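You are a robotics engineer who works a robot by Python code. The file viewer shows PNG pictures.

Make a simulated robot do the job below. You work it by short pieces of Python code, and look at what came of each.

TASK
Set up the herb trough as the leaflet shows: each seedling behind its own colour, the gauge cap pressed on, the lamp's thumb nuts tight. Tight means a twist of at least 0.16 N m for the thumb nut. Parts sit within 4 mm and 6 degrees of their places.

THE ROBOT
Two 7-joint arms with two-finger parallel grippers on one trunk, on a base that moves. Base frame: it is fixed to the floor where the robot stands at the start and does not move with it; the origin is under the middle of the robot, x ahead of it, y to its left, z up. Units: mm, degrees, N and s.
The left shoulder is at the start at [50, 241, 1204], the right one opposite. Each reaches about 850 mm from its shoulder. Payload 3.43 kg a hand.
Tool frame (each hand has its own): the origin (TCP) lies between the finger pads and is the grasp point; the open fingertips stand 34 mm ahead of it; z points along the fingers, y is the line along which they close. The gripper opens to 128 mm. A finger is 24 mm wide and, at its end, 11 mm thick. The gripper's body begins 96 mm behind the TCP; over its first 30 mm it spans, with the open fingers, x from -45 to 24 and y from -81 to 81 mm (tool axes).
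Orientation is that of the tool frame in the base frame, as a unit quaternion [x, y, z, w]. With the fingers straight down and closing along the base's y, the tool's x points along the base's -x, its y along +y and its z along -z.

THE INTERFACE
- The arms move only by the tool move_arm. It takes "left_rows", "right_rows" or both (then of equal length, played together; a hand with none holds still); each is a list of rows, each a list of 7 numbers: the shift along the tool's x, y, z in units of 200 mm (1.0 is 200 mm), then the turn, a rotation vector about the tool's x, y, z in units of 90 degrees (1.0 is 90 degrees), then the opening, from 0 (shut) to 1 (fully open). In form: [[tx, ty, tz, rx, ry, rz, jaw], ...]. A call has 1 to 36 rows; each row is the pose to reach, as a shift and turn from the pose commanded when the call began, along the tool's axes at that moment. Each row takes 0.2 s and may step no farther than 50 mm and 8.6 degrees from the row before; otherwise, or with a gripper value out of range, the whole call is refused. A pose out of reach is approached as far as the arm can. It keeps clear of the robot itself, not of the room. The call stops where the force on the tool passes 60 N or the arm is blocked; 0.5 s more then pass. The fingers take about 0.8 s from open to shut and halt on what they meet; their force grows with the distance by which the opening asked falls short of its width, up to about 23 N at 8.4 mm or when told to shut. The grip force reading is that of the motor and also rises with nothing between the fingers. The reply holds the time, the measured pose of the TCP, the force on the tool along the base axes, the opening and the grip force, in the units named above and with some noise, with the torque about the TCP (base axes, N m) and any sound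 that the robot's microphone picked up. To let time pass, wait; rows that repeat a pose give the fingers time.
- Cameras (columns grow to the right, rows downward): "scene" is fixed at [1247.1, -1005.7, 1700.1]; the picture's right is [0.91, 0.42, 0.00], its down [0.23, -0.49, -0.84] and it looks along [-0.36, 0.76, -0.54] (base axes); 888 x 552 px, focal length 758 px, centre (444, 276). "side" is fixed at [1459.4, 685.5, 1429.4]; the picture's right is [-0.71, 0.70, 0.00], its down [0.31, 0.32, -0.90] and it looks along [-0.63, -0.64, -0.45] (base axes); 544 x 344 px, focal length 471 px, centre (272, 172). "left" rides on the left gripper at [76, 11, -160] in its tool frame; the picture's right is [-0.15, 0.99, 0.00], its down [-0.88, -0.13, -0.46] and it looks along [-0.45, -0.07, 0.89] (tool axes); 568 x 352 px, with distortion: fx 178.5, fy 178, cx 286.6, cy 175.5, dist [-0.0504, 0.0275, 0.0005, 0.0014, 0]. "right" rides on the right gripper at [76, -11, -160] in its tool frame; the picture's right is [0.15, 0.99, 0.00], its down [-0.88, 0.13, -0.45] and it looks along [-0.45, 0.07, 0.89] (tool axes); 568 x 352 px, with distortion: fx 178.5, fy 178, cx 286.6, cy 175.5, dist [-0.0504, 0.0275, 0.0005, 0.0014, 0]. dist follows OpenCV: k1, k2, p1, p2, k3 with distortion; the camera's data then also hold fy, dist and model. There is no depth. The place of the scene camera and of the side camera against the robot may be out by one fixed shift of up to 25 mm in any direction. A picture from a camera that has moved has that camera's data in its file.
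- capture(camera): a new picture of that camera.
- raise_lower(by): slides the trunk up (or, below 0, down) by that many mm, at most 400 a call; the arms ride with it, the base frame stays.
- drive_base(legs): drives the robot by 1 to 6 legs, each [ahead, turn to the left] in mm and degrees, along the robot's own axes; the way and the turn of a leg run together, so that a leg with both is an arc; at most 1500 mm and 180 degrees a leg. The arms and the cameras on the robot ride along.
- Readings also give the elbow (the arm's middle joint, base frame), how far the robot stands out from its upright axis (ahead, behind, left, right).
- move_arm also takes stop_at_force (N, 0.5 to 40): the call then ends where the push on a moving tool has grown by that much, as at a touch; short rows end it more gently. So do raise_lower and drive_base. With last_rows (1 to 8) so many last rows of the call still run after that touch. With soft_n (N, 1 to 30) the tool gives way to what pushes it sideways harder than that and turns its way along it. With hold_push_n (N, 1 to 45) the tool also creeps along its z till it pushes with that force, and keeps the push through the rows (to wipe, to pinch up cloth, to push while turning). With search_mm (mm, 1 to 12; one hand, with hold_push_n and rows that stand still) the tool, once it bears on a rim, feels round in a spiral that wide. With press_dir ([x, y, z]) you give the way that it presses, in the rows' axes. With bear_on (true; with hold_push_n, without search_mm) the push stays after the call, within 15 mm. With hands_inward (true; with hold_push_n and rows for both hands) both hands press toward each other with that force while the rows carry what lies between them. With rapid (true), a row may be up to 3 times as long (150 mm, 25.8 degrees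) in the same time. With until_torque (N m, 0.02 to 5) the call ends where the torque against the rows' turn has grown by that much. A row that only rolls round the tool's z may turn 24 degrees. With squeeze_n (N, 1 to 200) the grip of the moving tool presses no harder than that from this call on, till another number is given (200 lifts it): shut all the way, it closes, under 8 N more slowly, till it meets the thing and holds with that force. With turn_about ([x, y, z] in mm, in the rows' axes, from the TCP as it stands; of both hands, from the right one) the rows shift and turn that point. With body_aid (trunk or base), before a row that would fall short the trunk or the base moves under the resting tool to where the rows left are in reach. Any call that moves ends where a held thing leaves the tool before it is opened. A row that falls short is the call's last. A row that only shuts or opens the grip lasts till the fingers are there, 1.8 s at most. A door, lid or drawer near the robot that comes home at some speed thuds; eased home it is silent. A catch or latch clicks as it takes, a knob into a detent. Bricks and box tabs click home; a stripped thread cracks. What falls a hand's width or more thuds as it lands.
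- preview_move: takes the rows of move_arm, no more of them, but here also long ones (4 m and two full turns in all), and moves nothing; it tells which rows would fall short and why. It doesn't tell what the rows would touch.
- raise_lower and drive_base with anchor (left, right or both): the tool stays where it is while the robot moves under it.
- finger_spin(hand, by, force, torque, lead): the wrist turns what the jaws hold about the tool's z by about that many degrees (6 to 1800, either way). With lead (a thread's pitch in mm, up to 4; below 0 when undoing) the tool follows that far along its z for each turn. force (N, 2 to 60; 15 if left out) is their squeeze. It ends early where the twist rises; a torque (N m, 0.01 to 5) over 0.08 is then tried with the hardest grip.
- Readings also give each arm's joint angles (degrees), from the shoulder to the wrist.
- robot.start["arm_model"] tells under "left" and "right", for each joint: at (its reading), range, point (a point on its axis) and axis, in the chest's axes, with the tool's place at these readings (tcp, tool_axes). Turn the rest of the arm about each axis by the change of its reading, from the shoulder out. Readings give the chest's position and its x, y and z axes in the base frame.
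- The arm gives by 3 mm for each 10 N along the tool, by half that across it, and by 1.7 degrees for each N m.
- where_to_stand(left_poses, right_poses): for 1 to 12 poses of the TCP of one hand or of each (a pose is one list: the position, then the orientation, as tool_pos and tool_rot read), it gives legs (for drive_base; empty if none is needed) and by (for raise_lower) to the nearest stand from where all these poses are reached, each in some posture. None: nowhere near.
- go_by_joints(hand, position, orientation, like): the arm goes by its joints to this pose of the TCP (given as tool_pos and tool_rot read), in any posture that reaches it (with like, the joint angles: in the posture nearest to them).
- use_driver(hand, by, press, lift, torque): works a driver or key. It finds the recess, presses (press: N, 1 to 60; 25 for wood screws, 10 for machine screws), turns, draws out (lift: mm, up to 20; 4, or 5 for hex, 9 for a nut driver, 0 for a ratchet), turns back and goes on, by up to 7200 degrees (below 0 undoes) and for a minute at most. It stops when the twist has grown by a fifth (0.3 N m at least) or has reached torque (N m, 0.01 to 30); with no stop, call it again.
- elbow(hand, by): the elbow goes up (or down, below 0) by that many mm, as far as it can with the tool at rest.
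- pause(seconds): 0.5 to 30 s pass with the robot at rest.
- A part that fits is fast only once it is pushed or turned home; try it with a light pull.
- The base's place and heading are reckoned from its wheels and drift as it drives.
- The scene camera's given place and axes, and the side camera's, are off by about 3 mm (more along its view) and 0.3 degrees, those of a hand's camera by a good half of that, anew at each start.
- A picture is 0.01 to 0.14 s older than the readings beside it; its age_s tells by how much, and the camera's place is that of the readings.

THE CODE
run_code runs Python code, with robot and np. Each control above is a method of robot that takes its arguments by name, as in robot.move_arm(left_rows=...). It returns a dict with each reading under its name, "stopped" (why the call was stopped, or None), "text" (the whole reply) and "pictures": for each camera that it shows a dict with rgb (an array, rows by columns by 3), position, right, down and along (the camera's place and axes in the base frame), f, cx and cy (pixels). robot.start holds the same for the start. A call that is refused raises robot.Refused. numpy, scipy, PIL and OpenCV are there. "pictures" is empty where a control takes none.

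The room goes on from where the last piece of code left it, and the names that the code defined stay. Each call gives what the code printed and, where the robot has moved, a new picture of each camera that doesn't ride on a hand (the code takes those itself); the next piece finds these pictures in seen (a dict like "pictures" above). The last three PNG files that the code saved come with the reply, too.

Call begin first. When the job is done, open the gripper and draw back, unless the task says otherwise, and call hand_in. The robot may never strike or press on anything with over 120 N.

Request:
begin()

```text
The code runs in /workdir/runs/start0.
time_s: 0.0
left_tool_pos: [491.4, 144.6, 1226.7]
left_tool_rot: [0.0, 1.0, 0.0, -0.001]
left_ft_force: [-0.1, -0.8, 0.1]
left_torque: [0.0, 0.02, 0.01]
left_grip_width: 128.1
left_gripper_force: 0.1
left_joint angles: [119.1, 24.1, -87.8, 70.9, -68.3, 111.4, -128.5]
left_elbow: [303.3, 345.5, 1347.7]
right_tool_pos: [370.8, -239.7, 1151.1]
right_tool_rot: [0.0, 1.0, 0.0, 0.001]
right_ft_force: [-0.3, 0.7, -0.6]
right_torque: [-0.02, -0.02, 0.02]
right_grip_width: 128.0
right_gripper_force: 0.0
right_joint angles: [-29.7, 131.7, 52.1, 113.1, 127.8, -87.9, 51.0]
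right_elbow: [168.2, -462.6, 1390.1]
trunk travel left (down, up): [-375.0, 26.0]
robot x, y, heading: [0.2, 3.5, -0.2]
stands out: [539.0, 280.0, 413.0, 534.0]
chest position: [0.3, -0.6, 1203.9]
chest axes: [[1.0, 0.0, 0.0], [0.0, 1.0, 0.0], [0.0, 0.0, 1.0]]
at 0 s; pictures: scene, side
```

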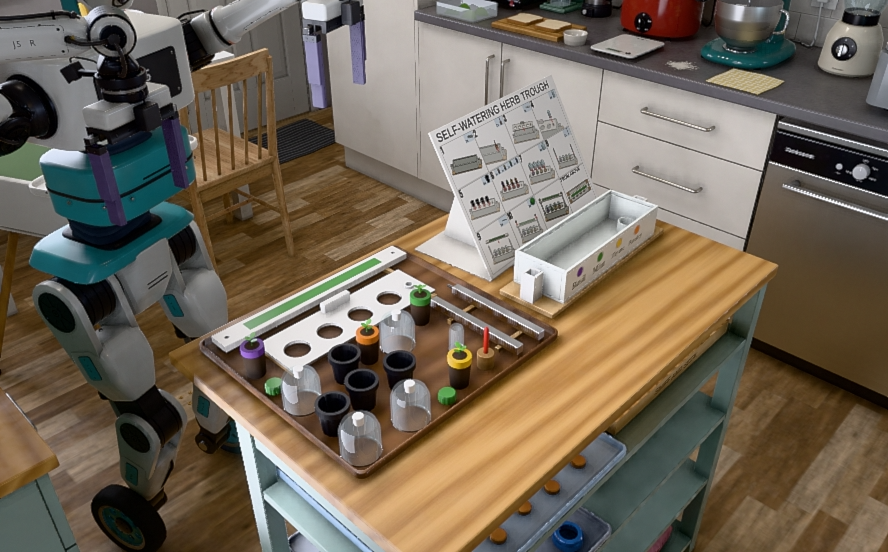

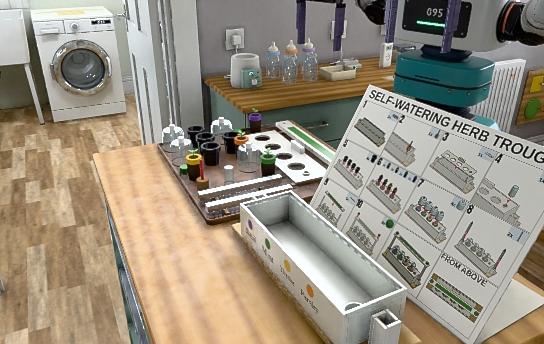

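```python
from PIL import Image
import json
print({k:(v if k!='pictures' else list(v.keys())) for k,v in robot.start.items()})
for c in ['left','right']:
    r=robot.capture(camera=c)
    p=r['pictures'][c]
    print({k:v for k,v in p.items() if k!='rgb'})
    Image.fromarray(p['rgb']).resize((1136,704),Image.LANCZOS).save(c+'.png')
p=robot.start['pictures']['scene']
print({k:v for k,v in p.items() if k!='rgb'})
Image.fromarray(p['rgb']).crop((400,60,680,330)).resize((1400,1350),Image.LANCZOS).save('s.png')
```

```text
{'stopped': None, 'text': 'time_s: 0.0\nleft_tool_pos: [491.4, 144.6, 1226.7]\nleft_tool_rot: [0.0, 1.0, 0.0, -0.001]\nleft_ft_force: [-0.1, -0.8, 0.1]\nleft_torque: [0.0, 0.02, 0.01]\nleft_grip_width: 128.1\nleft_gripper_force: 0.1\nleft_joint angles: [119.1, 24.1, -87.8, 70.9, -68.3, 111.4, -128.5]\nleft_elbow: [303.3, 345.5, 1347.7]\nright_tool_pos: [370.8, -239.7, 1151.1]\nright_tool_rot: [0.0, 1.0, 0.0, 0.001]\nright_ft_force: [-0.3, 0.7, -0.6]\nright_torque: [-0.02, -0.02, 0.02]\nright_grip_width: 128.0\nright_gripper_force: 0.0\nright_joint angles: [-29.7, 131.7, 52.1, 113.1, 127.8, -87.9, 51.0]\nright_elbow: [168.2, -462.6, 1390.1]\ntrunk travel left (down, up): [-375.0, 26.0]\nrobot x, y, heading: [0.2, 3.5, -0.2]\nstands out: [539.0, 280.0, 413.0, 534.0]\nchest position: [0.3, -0.6, 1203.9]\nchest axes: [[1.0, 0.0, 0.0], [0.0, 1.0, 0.0], [0.0, 0.0, 1.0]]', 'time_s': 0.0, 'left_tool_pos': [491.4, 144.6, 1226.7], 'left_tool_rot': [0.0, 1.0, 0.0, -0.001], 'left_ft_force': [-0.1, -0.8, 0.1], 'left_torque': [0.0, 0.02, 0.01], 'left_grip_width': 128.1, 'left_gripper_force': 0.1, 'left_joint angles': [119.1, 24.1, -87.8, 70.9, -68.3, 111.4, -128.5], 'left_elbow': [303.3, 345.5, 1347.7], 'right_tool_pos': [370.8, -239.7, 1151.1], 'right_tool_rot': [0.0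, 1.0, 0.0, 0.001], 'right_ft_force': [-0.3, 0.7, -0.6], 'right_torque': [-0.02, -0.02, 0.02], 'right_grip_width': 128.0, 'right_gripper_force': 0.0, 'right_joint angles': [-29.7, 131.7, 52.1, 113.1, 127.8, -87.9, 51.0], 'right_elbow': [168.2, -462.6, 1390.1], 'trunk travel left (down, up)': [-375.0, 26.0], 'robot x, y, heading': [0.2, 3.5, -0.2], 'stands out': [539.0, 280.0, 413.0, 534.0], 'chest position': [0.3, -0.6, 1203.9], 'chest axes': [[1.0, 0.0, 0.0], [0.0, 1.0, 0.0], [0.0, 0.0, 1.0]], 'pictures': ['scene', 'right', 'left', 'side'], 'arm_model': {'left': {'at': [119.15, 24.1, -87.83, 70.9, -68.31, 111.36, -128.54], 'range': [[-66.0, 170.0], [-23.0, 147.0], [-147.0, 147.0], [2.0, 144.0], [-164.0, 164.0], [-115.0, 115.0], [-172.0, 172.0]], 'point': [[50.0, 176.7, 0.0], [50.0, 241.1, 0.0], [124.1, 279.1, 41.3], [303.9, 349.5, 142.5], [372.5, 293.2, 184.3], [490.8, 144.7, 258.7], [490.8, 144.6, 203.7]], 'axis': [[0.0, -1.0, 0.0], [-0.487, 0.0, 0.8734], [-0.7973, -0.4083, -0.4446], [0.5002, -0.0346, -0.8652], [-0.5802, 0.7284, -0.3645], [0.7821, 0.6231, 0.0002], [-0.0003, 0.0001, 1.0]], 'slides': [False, False, False, False, False, False, False], 'tcp': [490.9, 144.6, 22.7], 'tool_axes': [[-1.0, -0.0001, -0.0003], [-0.0001, 1.0, -0.0001], [0.0003, -0.0001, -1.0]]}, 'right': {'at': [-29.73, 131.73, 52.14, 113.08, 127.8, -87.91, 51.04], 'range': [[-66.0, 170.0], [-23.0, 147.0], [-147.0, 147.0], [2.0, 144.0], [-164.0, 164.0], [-115.0, 115.0], [-172.0, 172.0]], 'point': [[50.0, -176.8, 0.0], [50.0, -241.2, 0.0], [80.7, -310.6, 53.7], [168.8, -462.0, 183.3], [241.8, -397.1, 192.1], [370.3, -238.8, 184.8], [370.3, -238.8, 129.8]], 'axis': [[0.0, -1.0, 0.0], [-0.8683, 0.0, 0.496], [0.3301, -0.7463, 0.5779], [-0.4584, 0.4085, 0.7893], [0.6297, 0.776, -0.0359], [0.7765, -0.6301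, 0.0006], [0.0009, 0.0001, -1.0]], 'slides': [False, False, False, False, False, False, False], 'tcp': [370.5, -238.8, -51.2], 'tool_axes': [[-1.0, 0.0016, -0.0009], [0.0016, 1.0, 0.0001], [0.0009, 0.0001, -1.0]]}}}
{'position': array([ 414.9,  156.8, 1387.2]), 'right': array([ 1.462e-01,  9.892e-01, -6.000e-04]), 'down': array([ 0.8805, -0.1299,  0.4559]), 'along': array([ 0.4509, -0.0671, -0.89  ]), 'f': 178.5, 'cx': 286.6, 'cy': 175.5, 'fy': 178.0, 'dist': array([-0.0504,  0.0275,  0.0005,  0.0014,  0.    ]), 'model': 'radial', 'age_s': 0.021}
{'position': array([ 294.8, -249.9, 1311.3]), 'right': array([-0.144 ,  0.9896, -0.    ]), 'down': array([0.8809, 0.1282, 0.4556]), 'along': array([ 0.4509,  0.0656, -0.8902]), 'f': 178.5, 'cx': 286.6, 'cy': 175.5, 'fy': 178.0, 'dist': array([-0.0504,  0.0275,  0.0005,  0.0014,  0.    ]), 'model': 'radial', 'age_s': 0.038}
{'position': array([ 1247.1, -1005.7,  1700.1]), 'right': array([0.9055, 0.4244, 0.    ]), 'down': array([ 0.2306, -0.4921, -0.8395]), 'along': array([-0.3563,  0.7601, -0.5434]), 'f': 758.3, 'cx': 444.0, 'cy': 276.0, 'age_s': 0.047}
at 0 s; pictures: left.png, right.png, s.png
```

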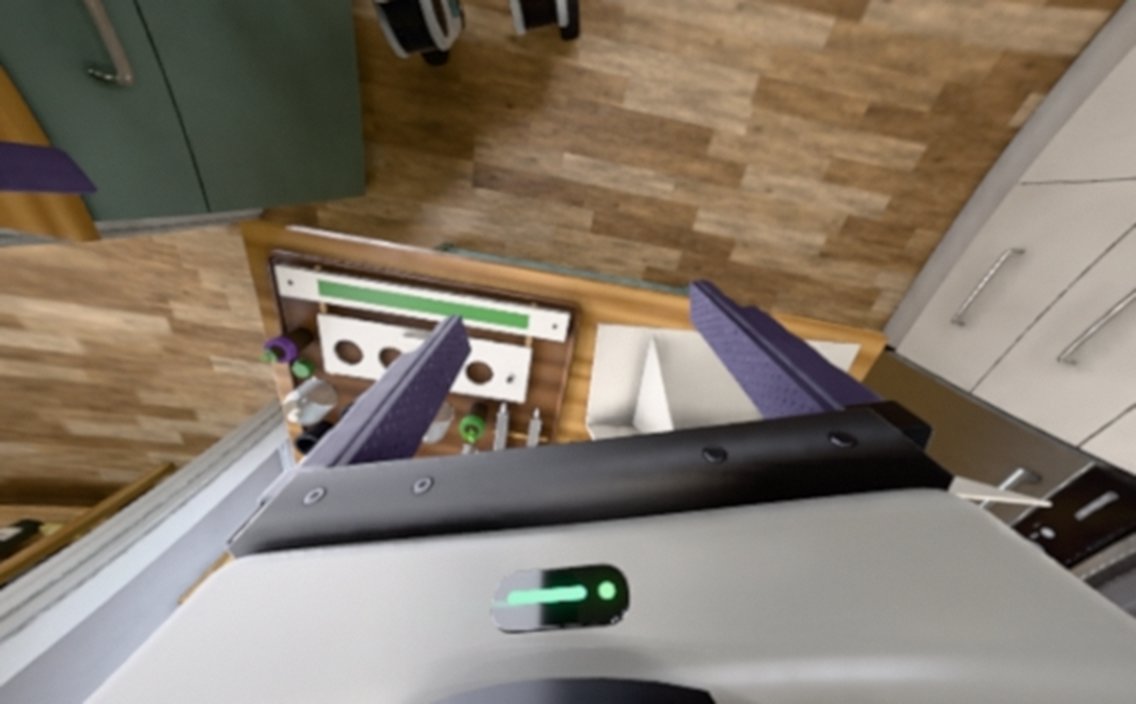

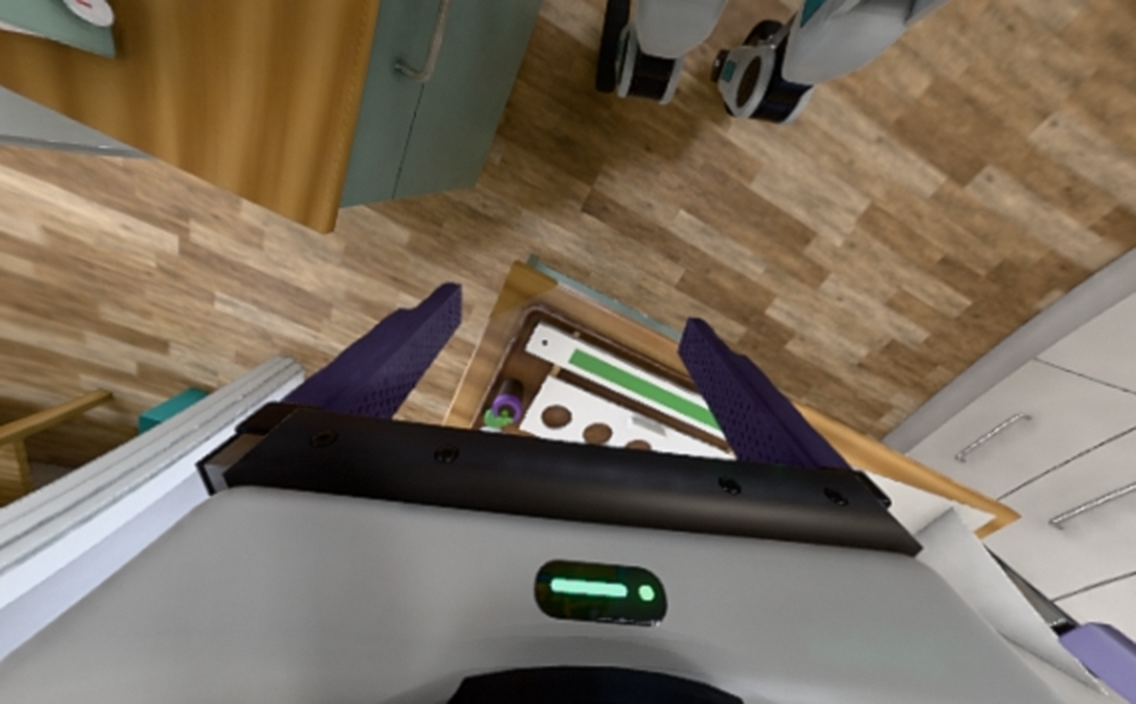

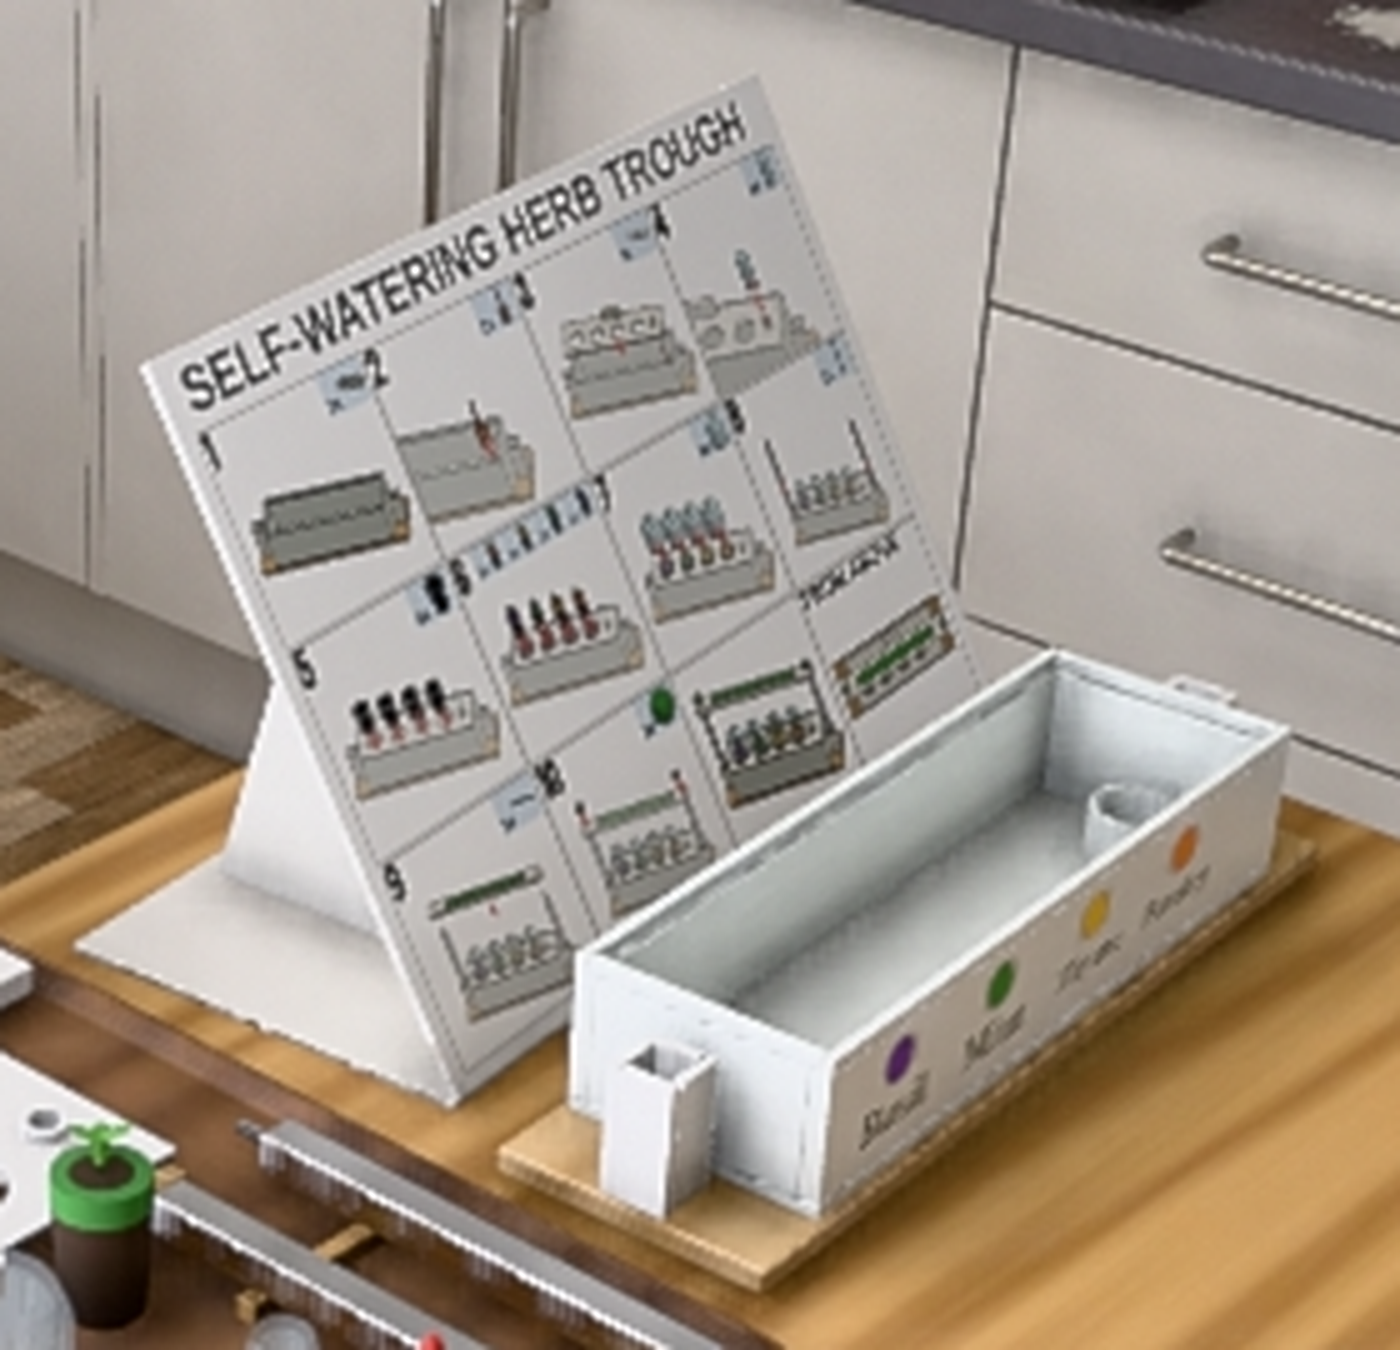

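```python
import cv2
from scipy.spatial.transform import Rotation as Rot
def crop(p,box,s,name):
    im=Image.fromarray(p['rgb'] if isinstance(p,dict) else p).crop(box)
    im=im.resize((int(im.width*s),int(im.height*s)),Image.BICUBIC); im.save(name); return im
S=robot.capture(camera='scene')['pictures']['scene']
D=robot.capture(camera='side')['pictures']['side']
crop(S,(190,230,570,490),4,'a.png')
crop(D,(300,75,544,344),5.5,'b.png')
crop(D,(140,100,400,344),5,'c.png')
print({k:v for k,v in D.items() if k!='rgb'})
```

```text
{'position': array([1459.4,  685.5, 1429.4]), 'right': array([-0.7137,  0.7005,  0.    ]), 'down': array([ 0.3123,  0.3182, -0.8951]), 'along': array([-0.627 , -0.6388, -0.4459]), 'f': 470.8, 'cx': 272.0, 'cy': 172.0, 'age_s': 0.042}
at 0 s; pictures: a.png, b.png, c.png
```

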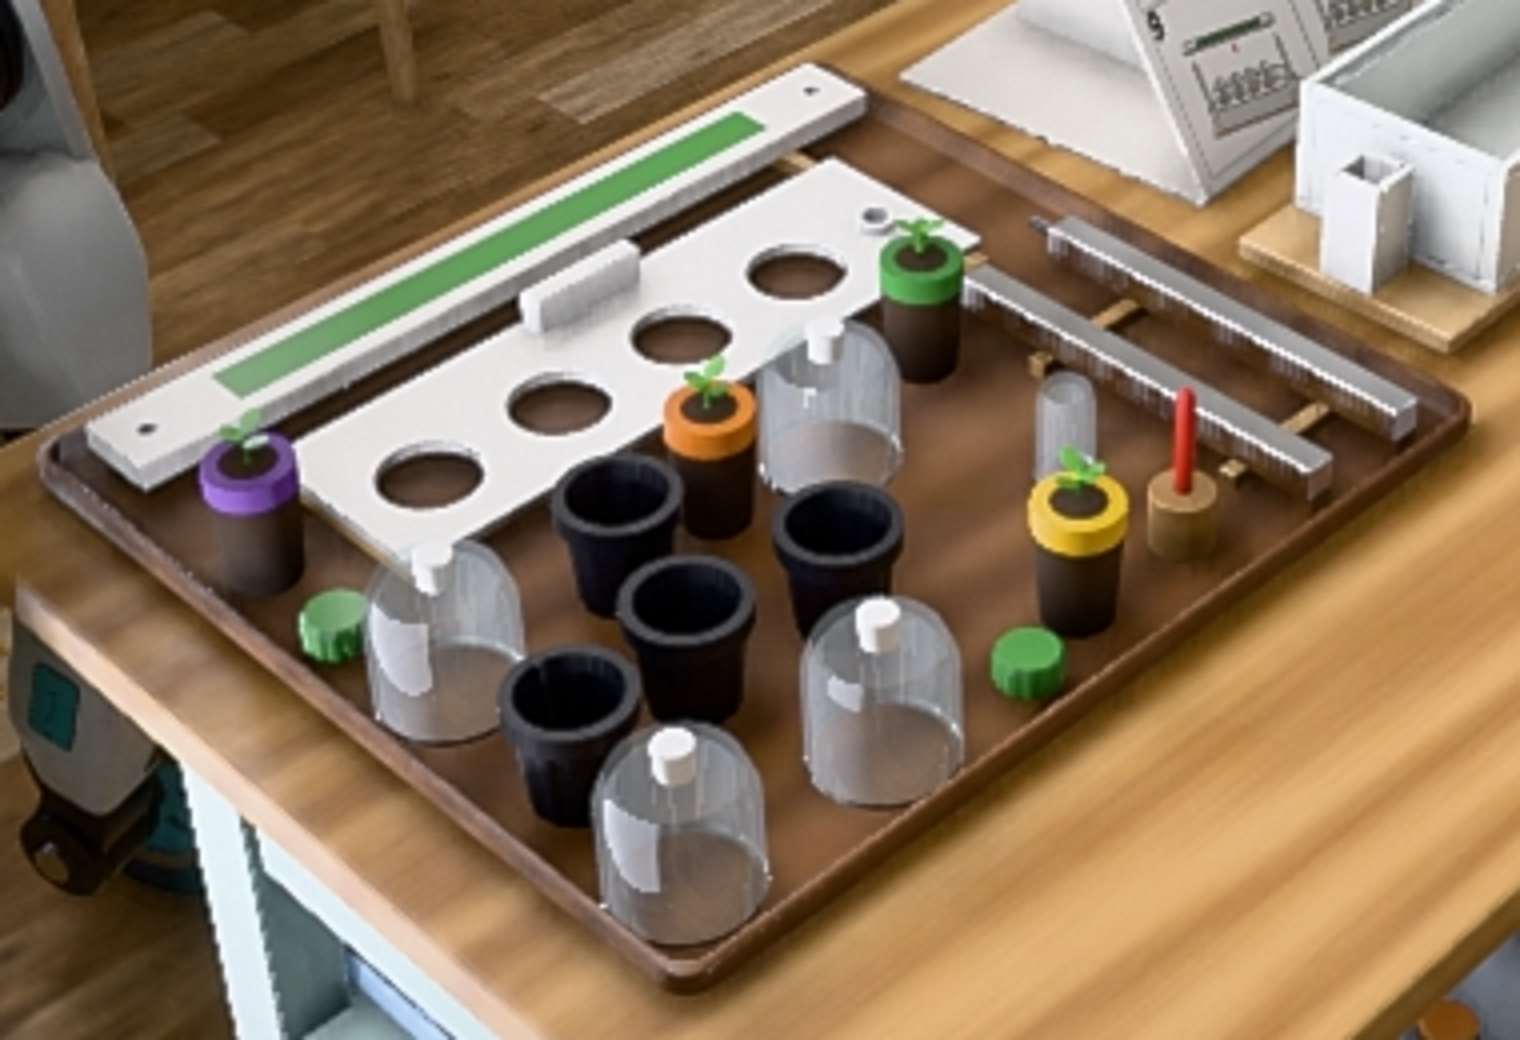

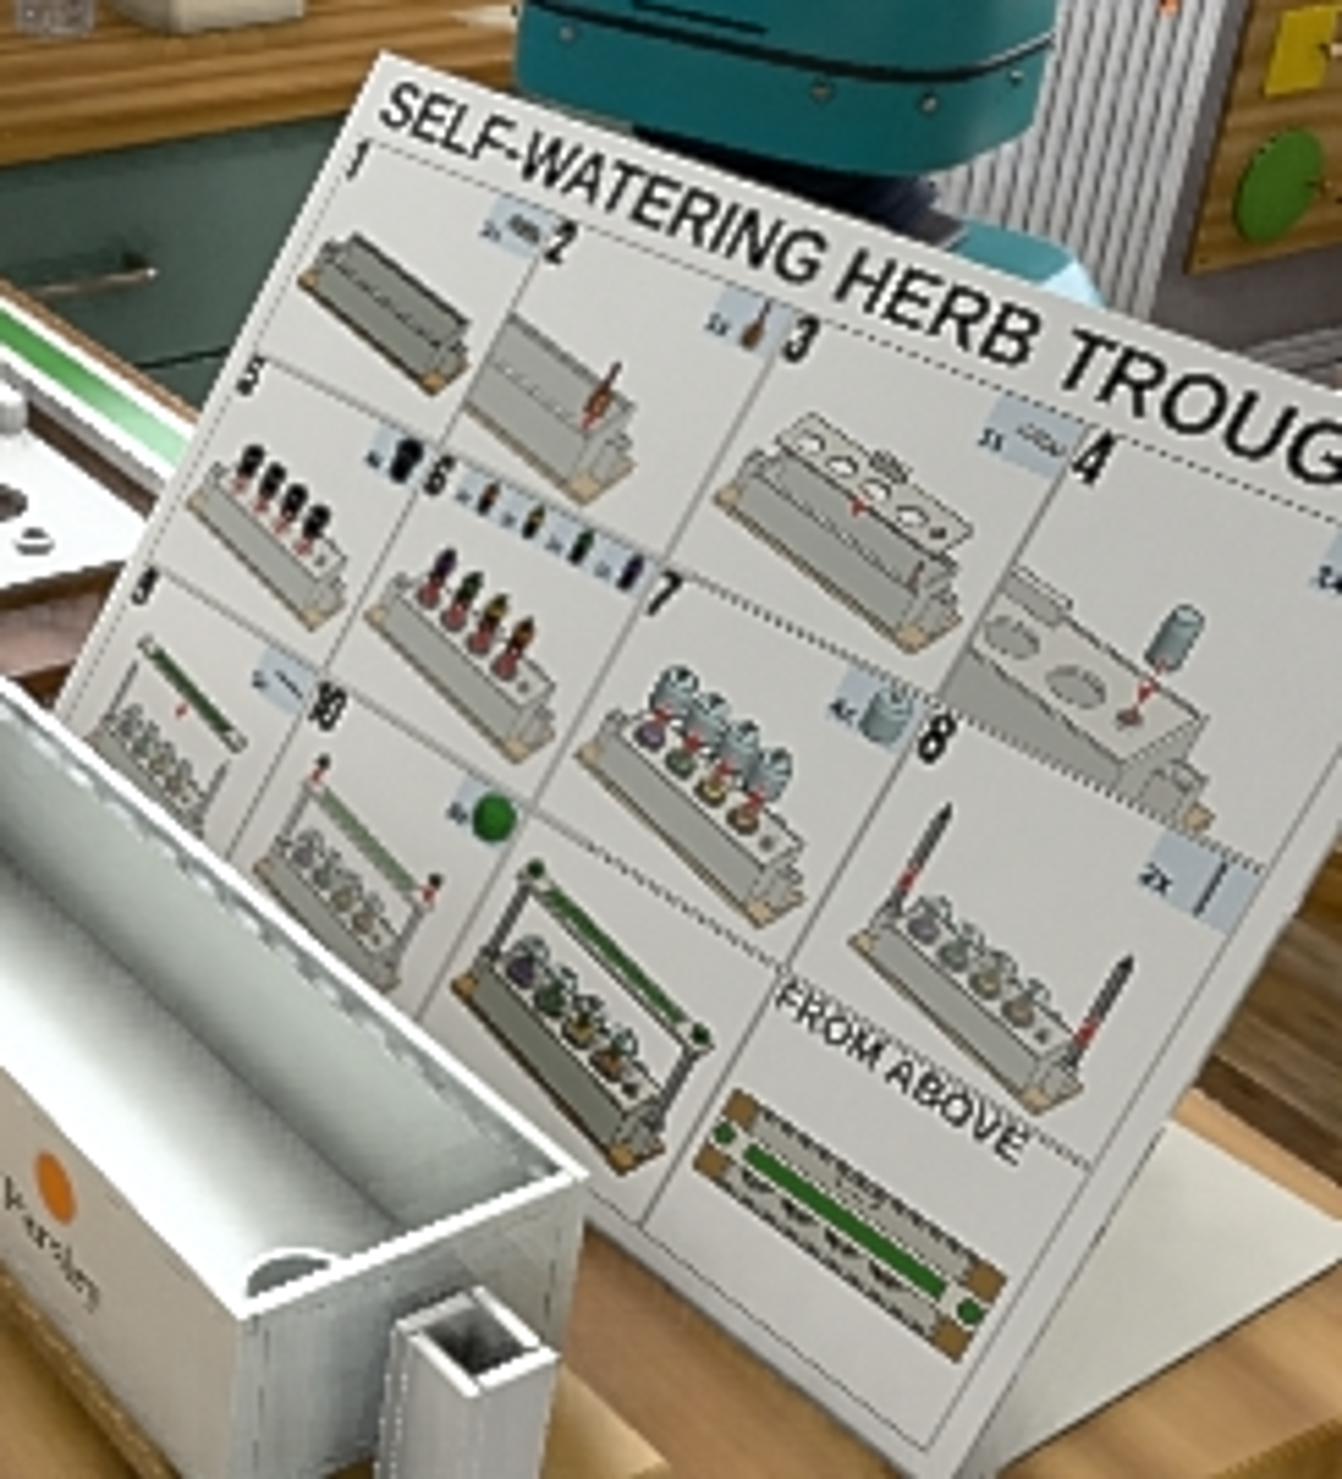

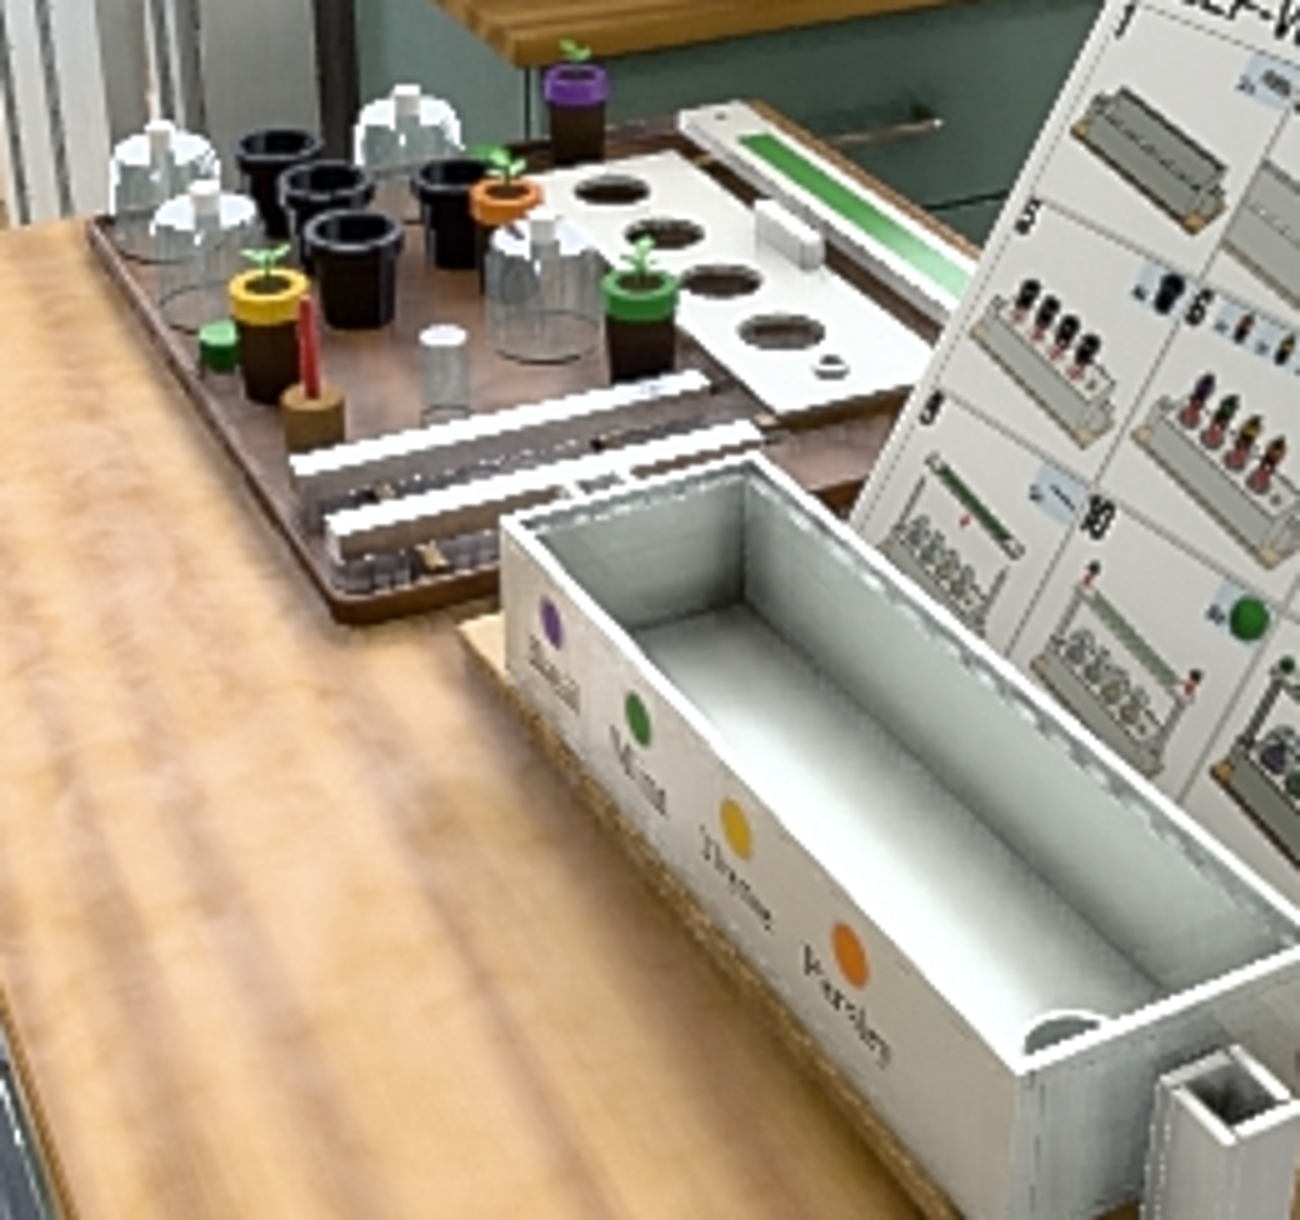

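```python
def ray(p,u,v):
    if 'dist' in p:
        K=np.array([[p['f'],0,p['cx']],[0,p['fy'],p['cy']],[0,0,1]])
        xy=cv2.undistortPointsIter(np.array([[[u,v]]],float),K,np.array(p['dist']),None,None,(cv2.TERM_CRITERIA_COUNT|cv2.TERM_CRITERIA_EPS,100,1e-9))[0,0]
    else:
        xy=np.array([(u-p['cx'])/p['f'],(v-p['cy'])/p['f']])
    d=xy[0]*np.array(p['right'])+xy[1]*np.array(p['down'])+np.array(p['along'])
    return np.array(p['position'],float),d/np.linalg.norm(d)
def proj(p,X):
    X=np.atleast_2d(X)-p['position']
    c=np.stack([X@p['right'],X@p['down'],X@p['along']],1)
    x=c[:,0]/c[:,2];y=c[:,1]/c[:,2]
    if 'dist' in p:
        k1,k2,p1,p2,k3=p['dist'];r2=x*x+y*y;k=1+k1*r2+k2*r2*r2
        x,y=x*k+2*p1*x*y+p2*(r2+2*x*x),y*k+p1*(r2+2*y*y)+2*p2*x*y
        return np.stack([x*p['f']+p['cx'],y*p['fy']+p['cy']],1)
    return np.stack([x*p['f']+p['cx'],y*p['f']+p['cy']],1)
def tri(obs):
    A=np.zeros((3,3));b=np.zeros(3);R=[ray(*o) for o in obs]
    for o,d in R:
        M=np.eye(3)-np.outer(d,d);A+=M;b+=M@o
    X=np.linalg.solve(A,b)
    return X.round(1),[round(float(np.linalg.norm(np.cross(X-o,d))),1) for o,d in R]
def onz(p,u,v,z):
    o,d=ray(p,u,v);return (o+d*(z-o[2])/d[2]).round(1)
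a=lambda u,v:(S,190+u/4-.5,230+v/4-.5)
c=lambda u,v:(D,140+u/5-.5,100+v/5-.5)
b=lambda u,v:(D,300+u/5.5-.5,75+v/5.5-.5)
s=lambda u,v:(S,400+u/5-.5,60+v/5-.5)
pts={'floattip':[a(1185,388),c(306,298)],'purple':[a(248,462),c(576,75)],'green':[a(921,258),c(640,285)],'yellow':[a(1078,500),c(269,285)],'orange':[a(709,405),c(507,190)],
'dome1':[a(432,552),c(406,90)],'dome2':[a(672,740),c(160,125)],'dome3':[a(878,608),c(205,185)],'dome4':[a(825,325),c(543,213)],
'deckhole':[a(874,215),c(831,362)],'h4':[a(796,272),c(781,331)],'h1':[a(428,475),c(611,189)],
'tr_near_R':[s(580,955),c(752,455)],'tr_far_R':[s(832,1055),c(503,517)],'tr_far_L':[s(1288,730),c(1020,1073)],'tr_near_L':[s(1055,652),b(585,1177)],
'leafTR':[s(140,365),b(383,52)],'sockL':[s(1200,688),b(478,1338)],'sockR':[s(668,1058),c(598,485)],'lamphole':[a(146,429),c(720,117)],'pot':[a(837,522),c(352,230)],'cap':[a(1066,385),c(443,335)],'nut':[a(1028,648),c(222,333)]}
for k,v in pts.items(): print(k,tri(v))
```

```text
floattip (array([ 900.9, -110.8,  984.8]), [1.2, 1.2])
purple (array([ 577.2, -285.4,  965. ]), [0.3, 0.3])
green (array([753. , -48. , 964.6]), [1.5, 1.5])
yellow (array([ 881. , -169.5,  965.1]), [0.6, 0.6])
orange (array([ 723.3, -178.6,  966.1]), [0.9, 0.9])
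dome1 (array([ 682.7, -311.5,  976.1]), [0.8, 0.8])
dome2 (array([ 813.9, -360.1,  976.4]), [0.4, 0.4])
dome3 (array([ 846.8, -270.1,  977.1]), [0.5, 0.5])
dome4 (array([ 747.1, -123.7,  976.8]), [1.1, 1.1])
deckhole (array([693.2,  21.7, 927.9]), [1.8, 1.8])
h4 (array([677.6, -26. , 922.1]), [1.0, 1.0])
h1 (array([ 611.3, -219.6,  922.4]), [0.8, 0.8])
tr_near_R (array([861.3, 128.3, 983.3]), [1.8, 1.8])
tr_far_R (array([966.1,  99.1, 985.4]), [1.5, 1.5])
tr_far_L (array([1059.1,  414.2,  984.7]), [1.6, 1.6])
tr_near_L (array([955.1, 444.5, 984.2]), [1.5, 1.5])
leafTR (array([ 668.1,  160.2, 1166.9]), [2.1, 2.1])
sockL (array([1015.7,  453.3,  976.1]), [1.8, 1.8])
sockR (array([909.4,  90.5, 973.5]), [1.8, 1.8])
lamphole (array([ 491.9, -249.3,  927.1]), [1.4, 1.4])
pot (array([ 798.9, -211.8,  956.3]), [1.3, 1.3])
cap (array([840.4, -89.9, 953. ]), [1.2, 1.2])
nut (array([ 880.7, -213.6,  924.9]), [1.0, 1.0])
at 0 s; pictures: none, as the robot has not moved
```

```python
for z in (905,):
  for n,(u,v) in {'nearR':(171,353),'farL':(778,265),'faredge':(470,552),'Redge':(375,545),'nearedge':(400,238),'Ledge':(662,218),'tray1':(200,342),'tray2':(361,474),'tray3':(558,332),'tray4':(395,245)}.items(): print(n,onz(S,u,v,z))
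print('side',onz(D,93,152,905),onz(D,152,344,905))
for n,(u,v) in {'cab toe':(345,165),'cab2':(445,205),'dw':(750,345),'dw2':(888,405),'chair':(292,258),'green':(85,552)}.items(): print(n,onz(S,u,v,0))
print('green top',onz(S,58,458,900),onz(S,0,385,900),onz(S,0,487,900))
print('counter',onz(S,415,12,900),onz(S,888,135,900))
for n,(u,v) in {'wash':(55,125),'wash2':(130,110),'door':(150,140),'sink':(42,130)}.items(): print(n,onz(D,u,v,0))
print('green top D',onz(D,243,105,900),onz(D,205,78,900),onz(D,400,72,900))
crop(S,(0,0,888,552),1.8,'a.png');crop(D,(0,0,544,344),2.8,'b.png')
```

```text
nearR [ 413.8 -300.8  905. ]
farL [1305.8  422.4  905. ]
faredge [1021.1 -447.9  905. ]
Redge [ 909.8 -488.8  905. ]
nearedge [580.4 199.9 905. ]
Ledge [1058.6  520.4  905. ]
tray1 [ 437.6 -256.7  905. ]
tray2 [ 835.1 -395.6  905. ]
tray3 [980.3  28.6 905. ]
tray4 [584.5 170.  905. ]
side [ 985.1 -495.6  905. ] [1234.8  209.8  905. ]
cab toe [-807.8 2134.5    0. ]
cab2 [-130.8 1945.1    0. ]
dw [1329.6 1426.2    0. ]
dw2 [1775.1 1285.7    0. ]
chair [-517.3 1224.6    0. ]
green [-156.8 -244.6    0. ]
green top [ 428.7 -548.2  900. ] [ 219.  -474.5  900. ] [ 400.3 -619.9  900. ]
counter [-254.2 1910.1  900. ] [1517.7 1266.9  900. ]
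wash [  139.5 -3297.3     0. ]
wash2 [ -514.  -3201.4     0. ]
door [ -260.4 -2439.9     0. ]
sink [  263.7 -3256.2     0. ]
green top D [ 416.5 -523.2  900. ] [ 294.8 -903.6  900. ] [-377.3 -382.4  900. ]
at 0 s; pictures: a.png, b.png
```

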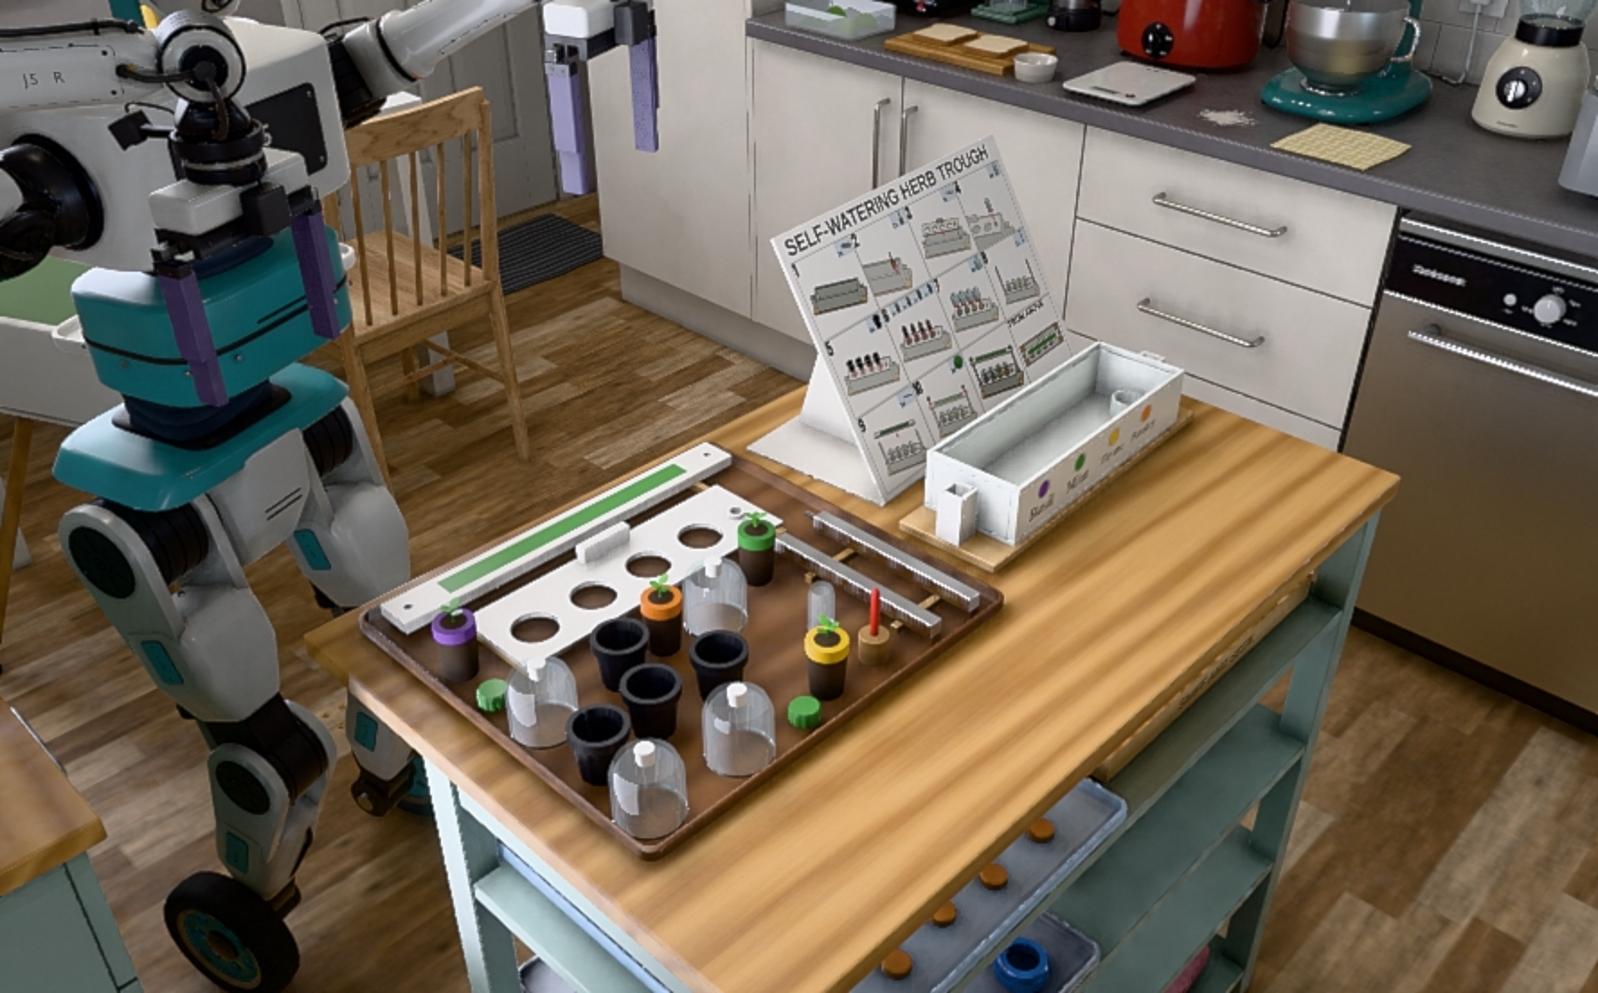

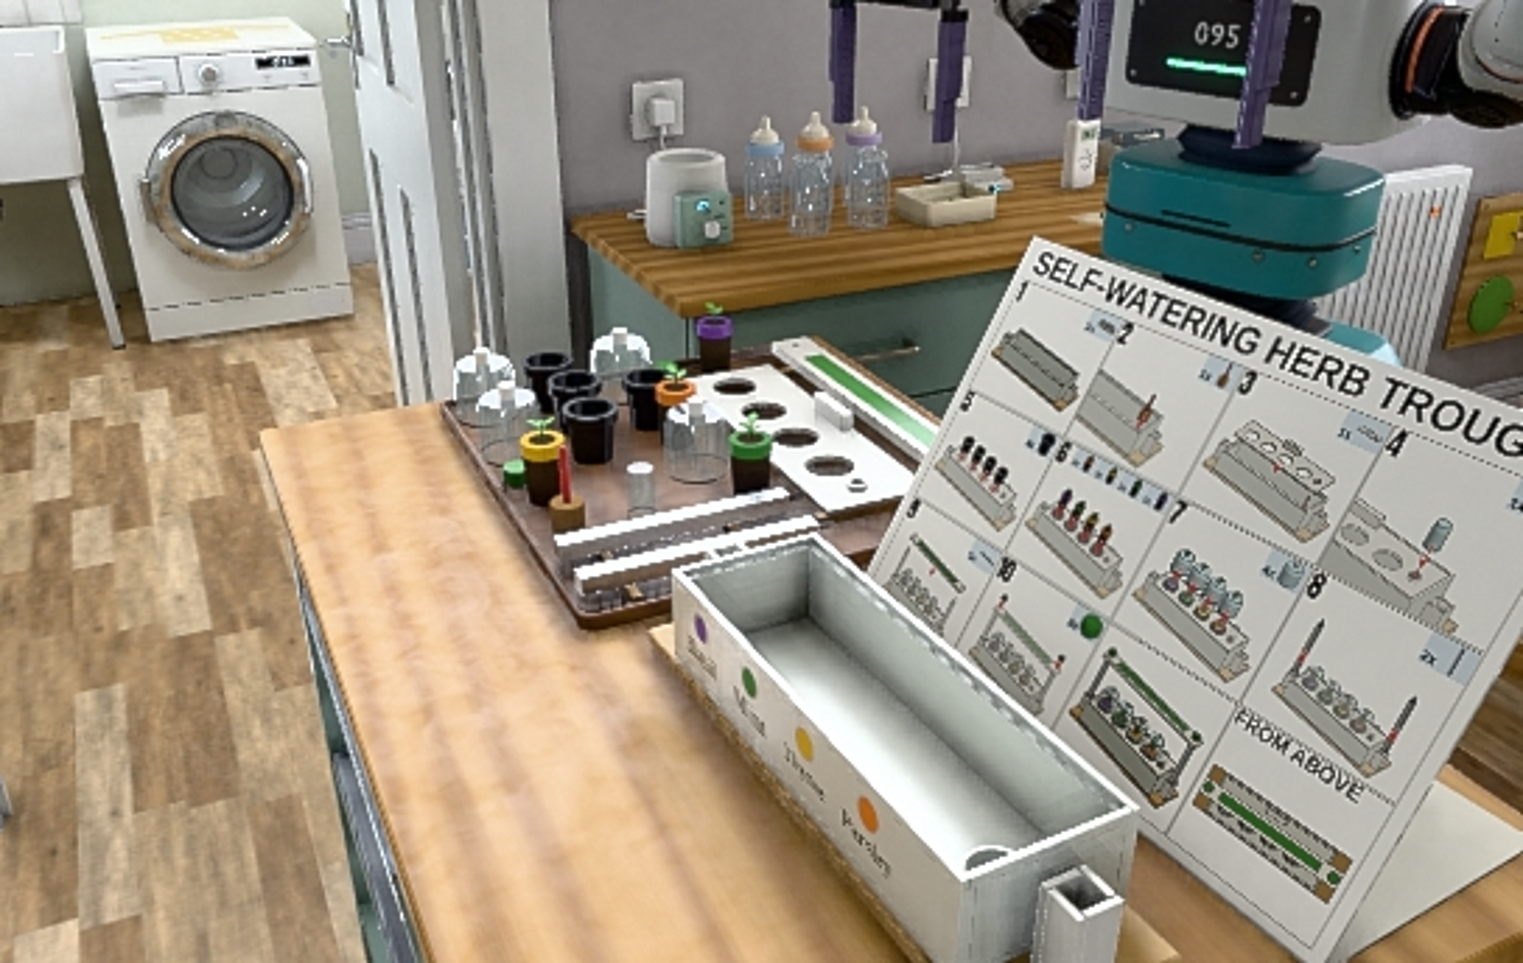

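```python
import time
print('wheel',onz(S,140,549,0),onz(S,128,518,95),onz(S,128,518,110))
print('hip',onz(S,30,268,800),onz(S,60,282,800),onz(S,195,218,800))
def tool_pts(pos,q,P): return np.array(pos)+Rot.from_quat(q).apply(P)
st=robot.start
for h in ('left','right'):
    T=tool_pts(st[h+'_tool_pos'],st[h+'_tool_rot'],[[0,69.5,34],[0,-69.5,34]])
    print(h,T,proj(S,T),proj(D,T))
crop(S,(0,0,400,552),2.6,'a.png')
crop(D,(280,0,480,80),7,'b.png')
crop(S,(280,0,400,130),8,'c.png')
```

```text
wheel [ -32.1 -175.8    0. ] [ -58.7 -162.5   95. ] [ -46.5 -170.4  110. ]
hip [-189.4 -107.2  800. ] [ -83.3 -119.9  800. ] [-13.8 231.  800. ]
left [[ 491.33200007  214.1        1192.700068  ]
 [ 491.33200007   75.1        1192.700068  ]] [[358.15270366  96.4493493 ]
 [318.78003687 120.52437073]] [[439.52760762  60.31769045]
 [384.45294921  50.42445876]]
right [[ 370.86799993 -170.2        1117.100068  ]
 [ 370.86799993 -309.2        1117.100068  ]] [[180.7435835  201.74561517]
 [118.11705895 239.74923304]] [[333.05858652  57.53539193]
 [297.87885449  50.22008274]]
at 0 s; pictures: a.png, b.png, c.png
```

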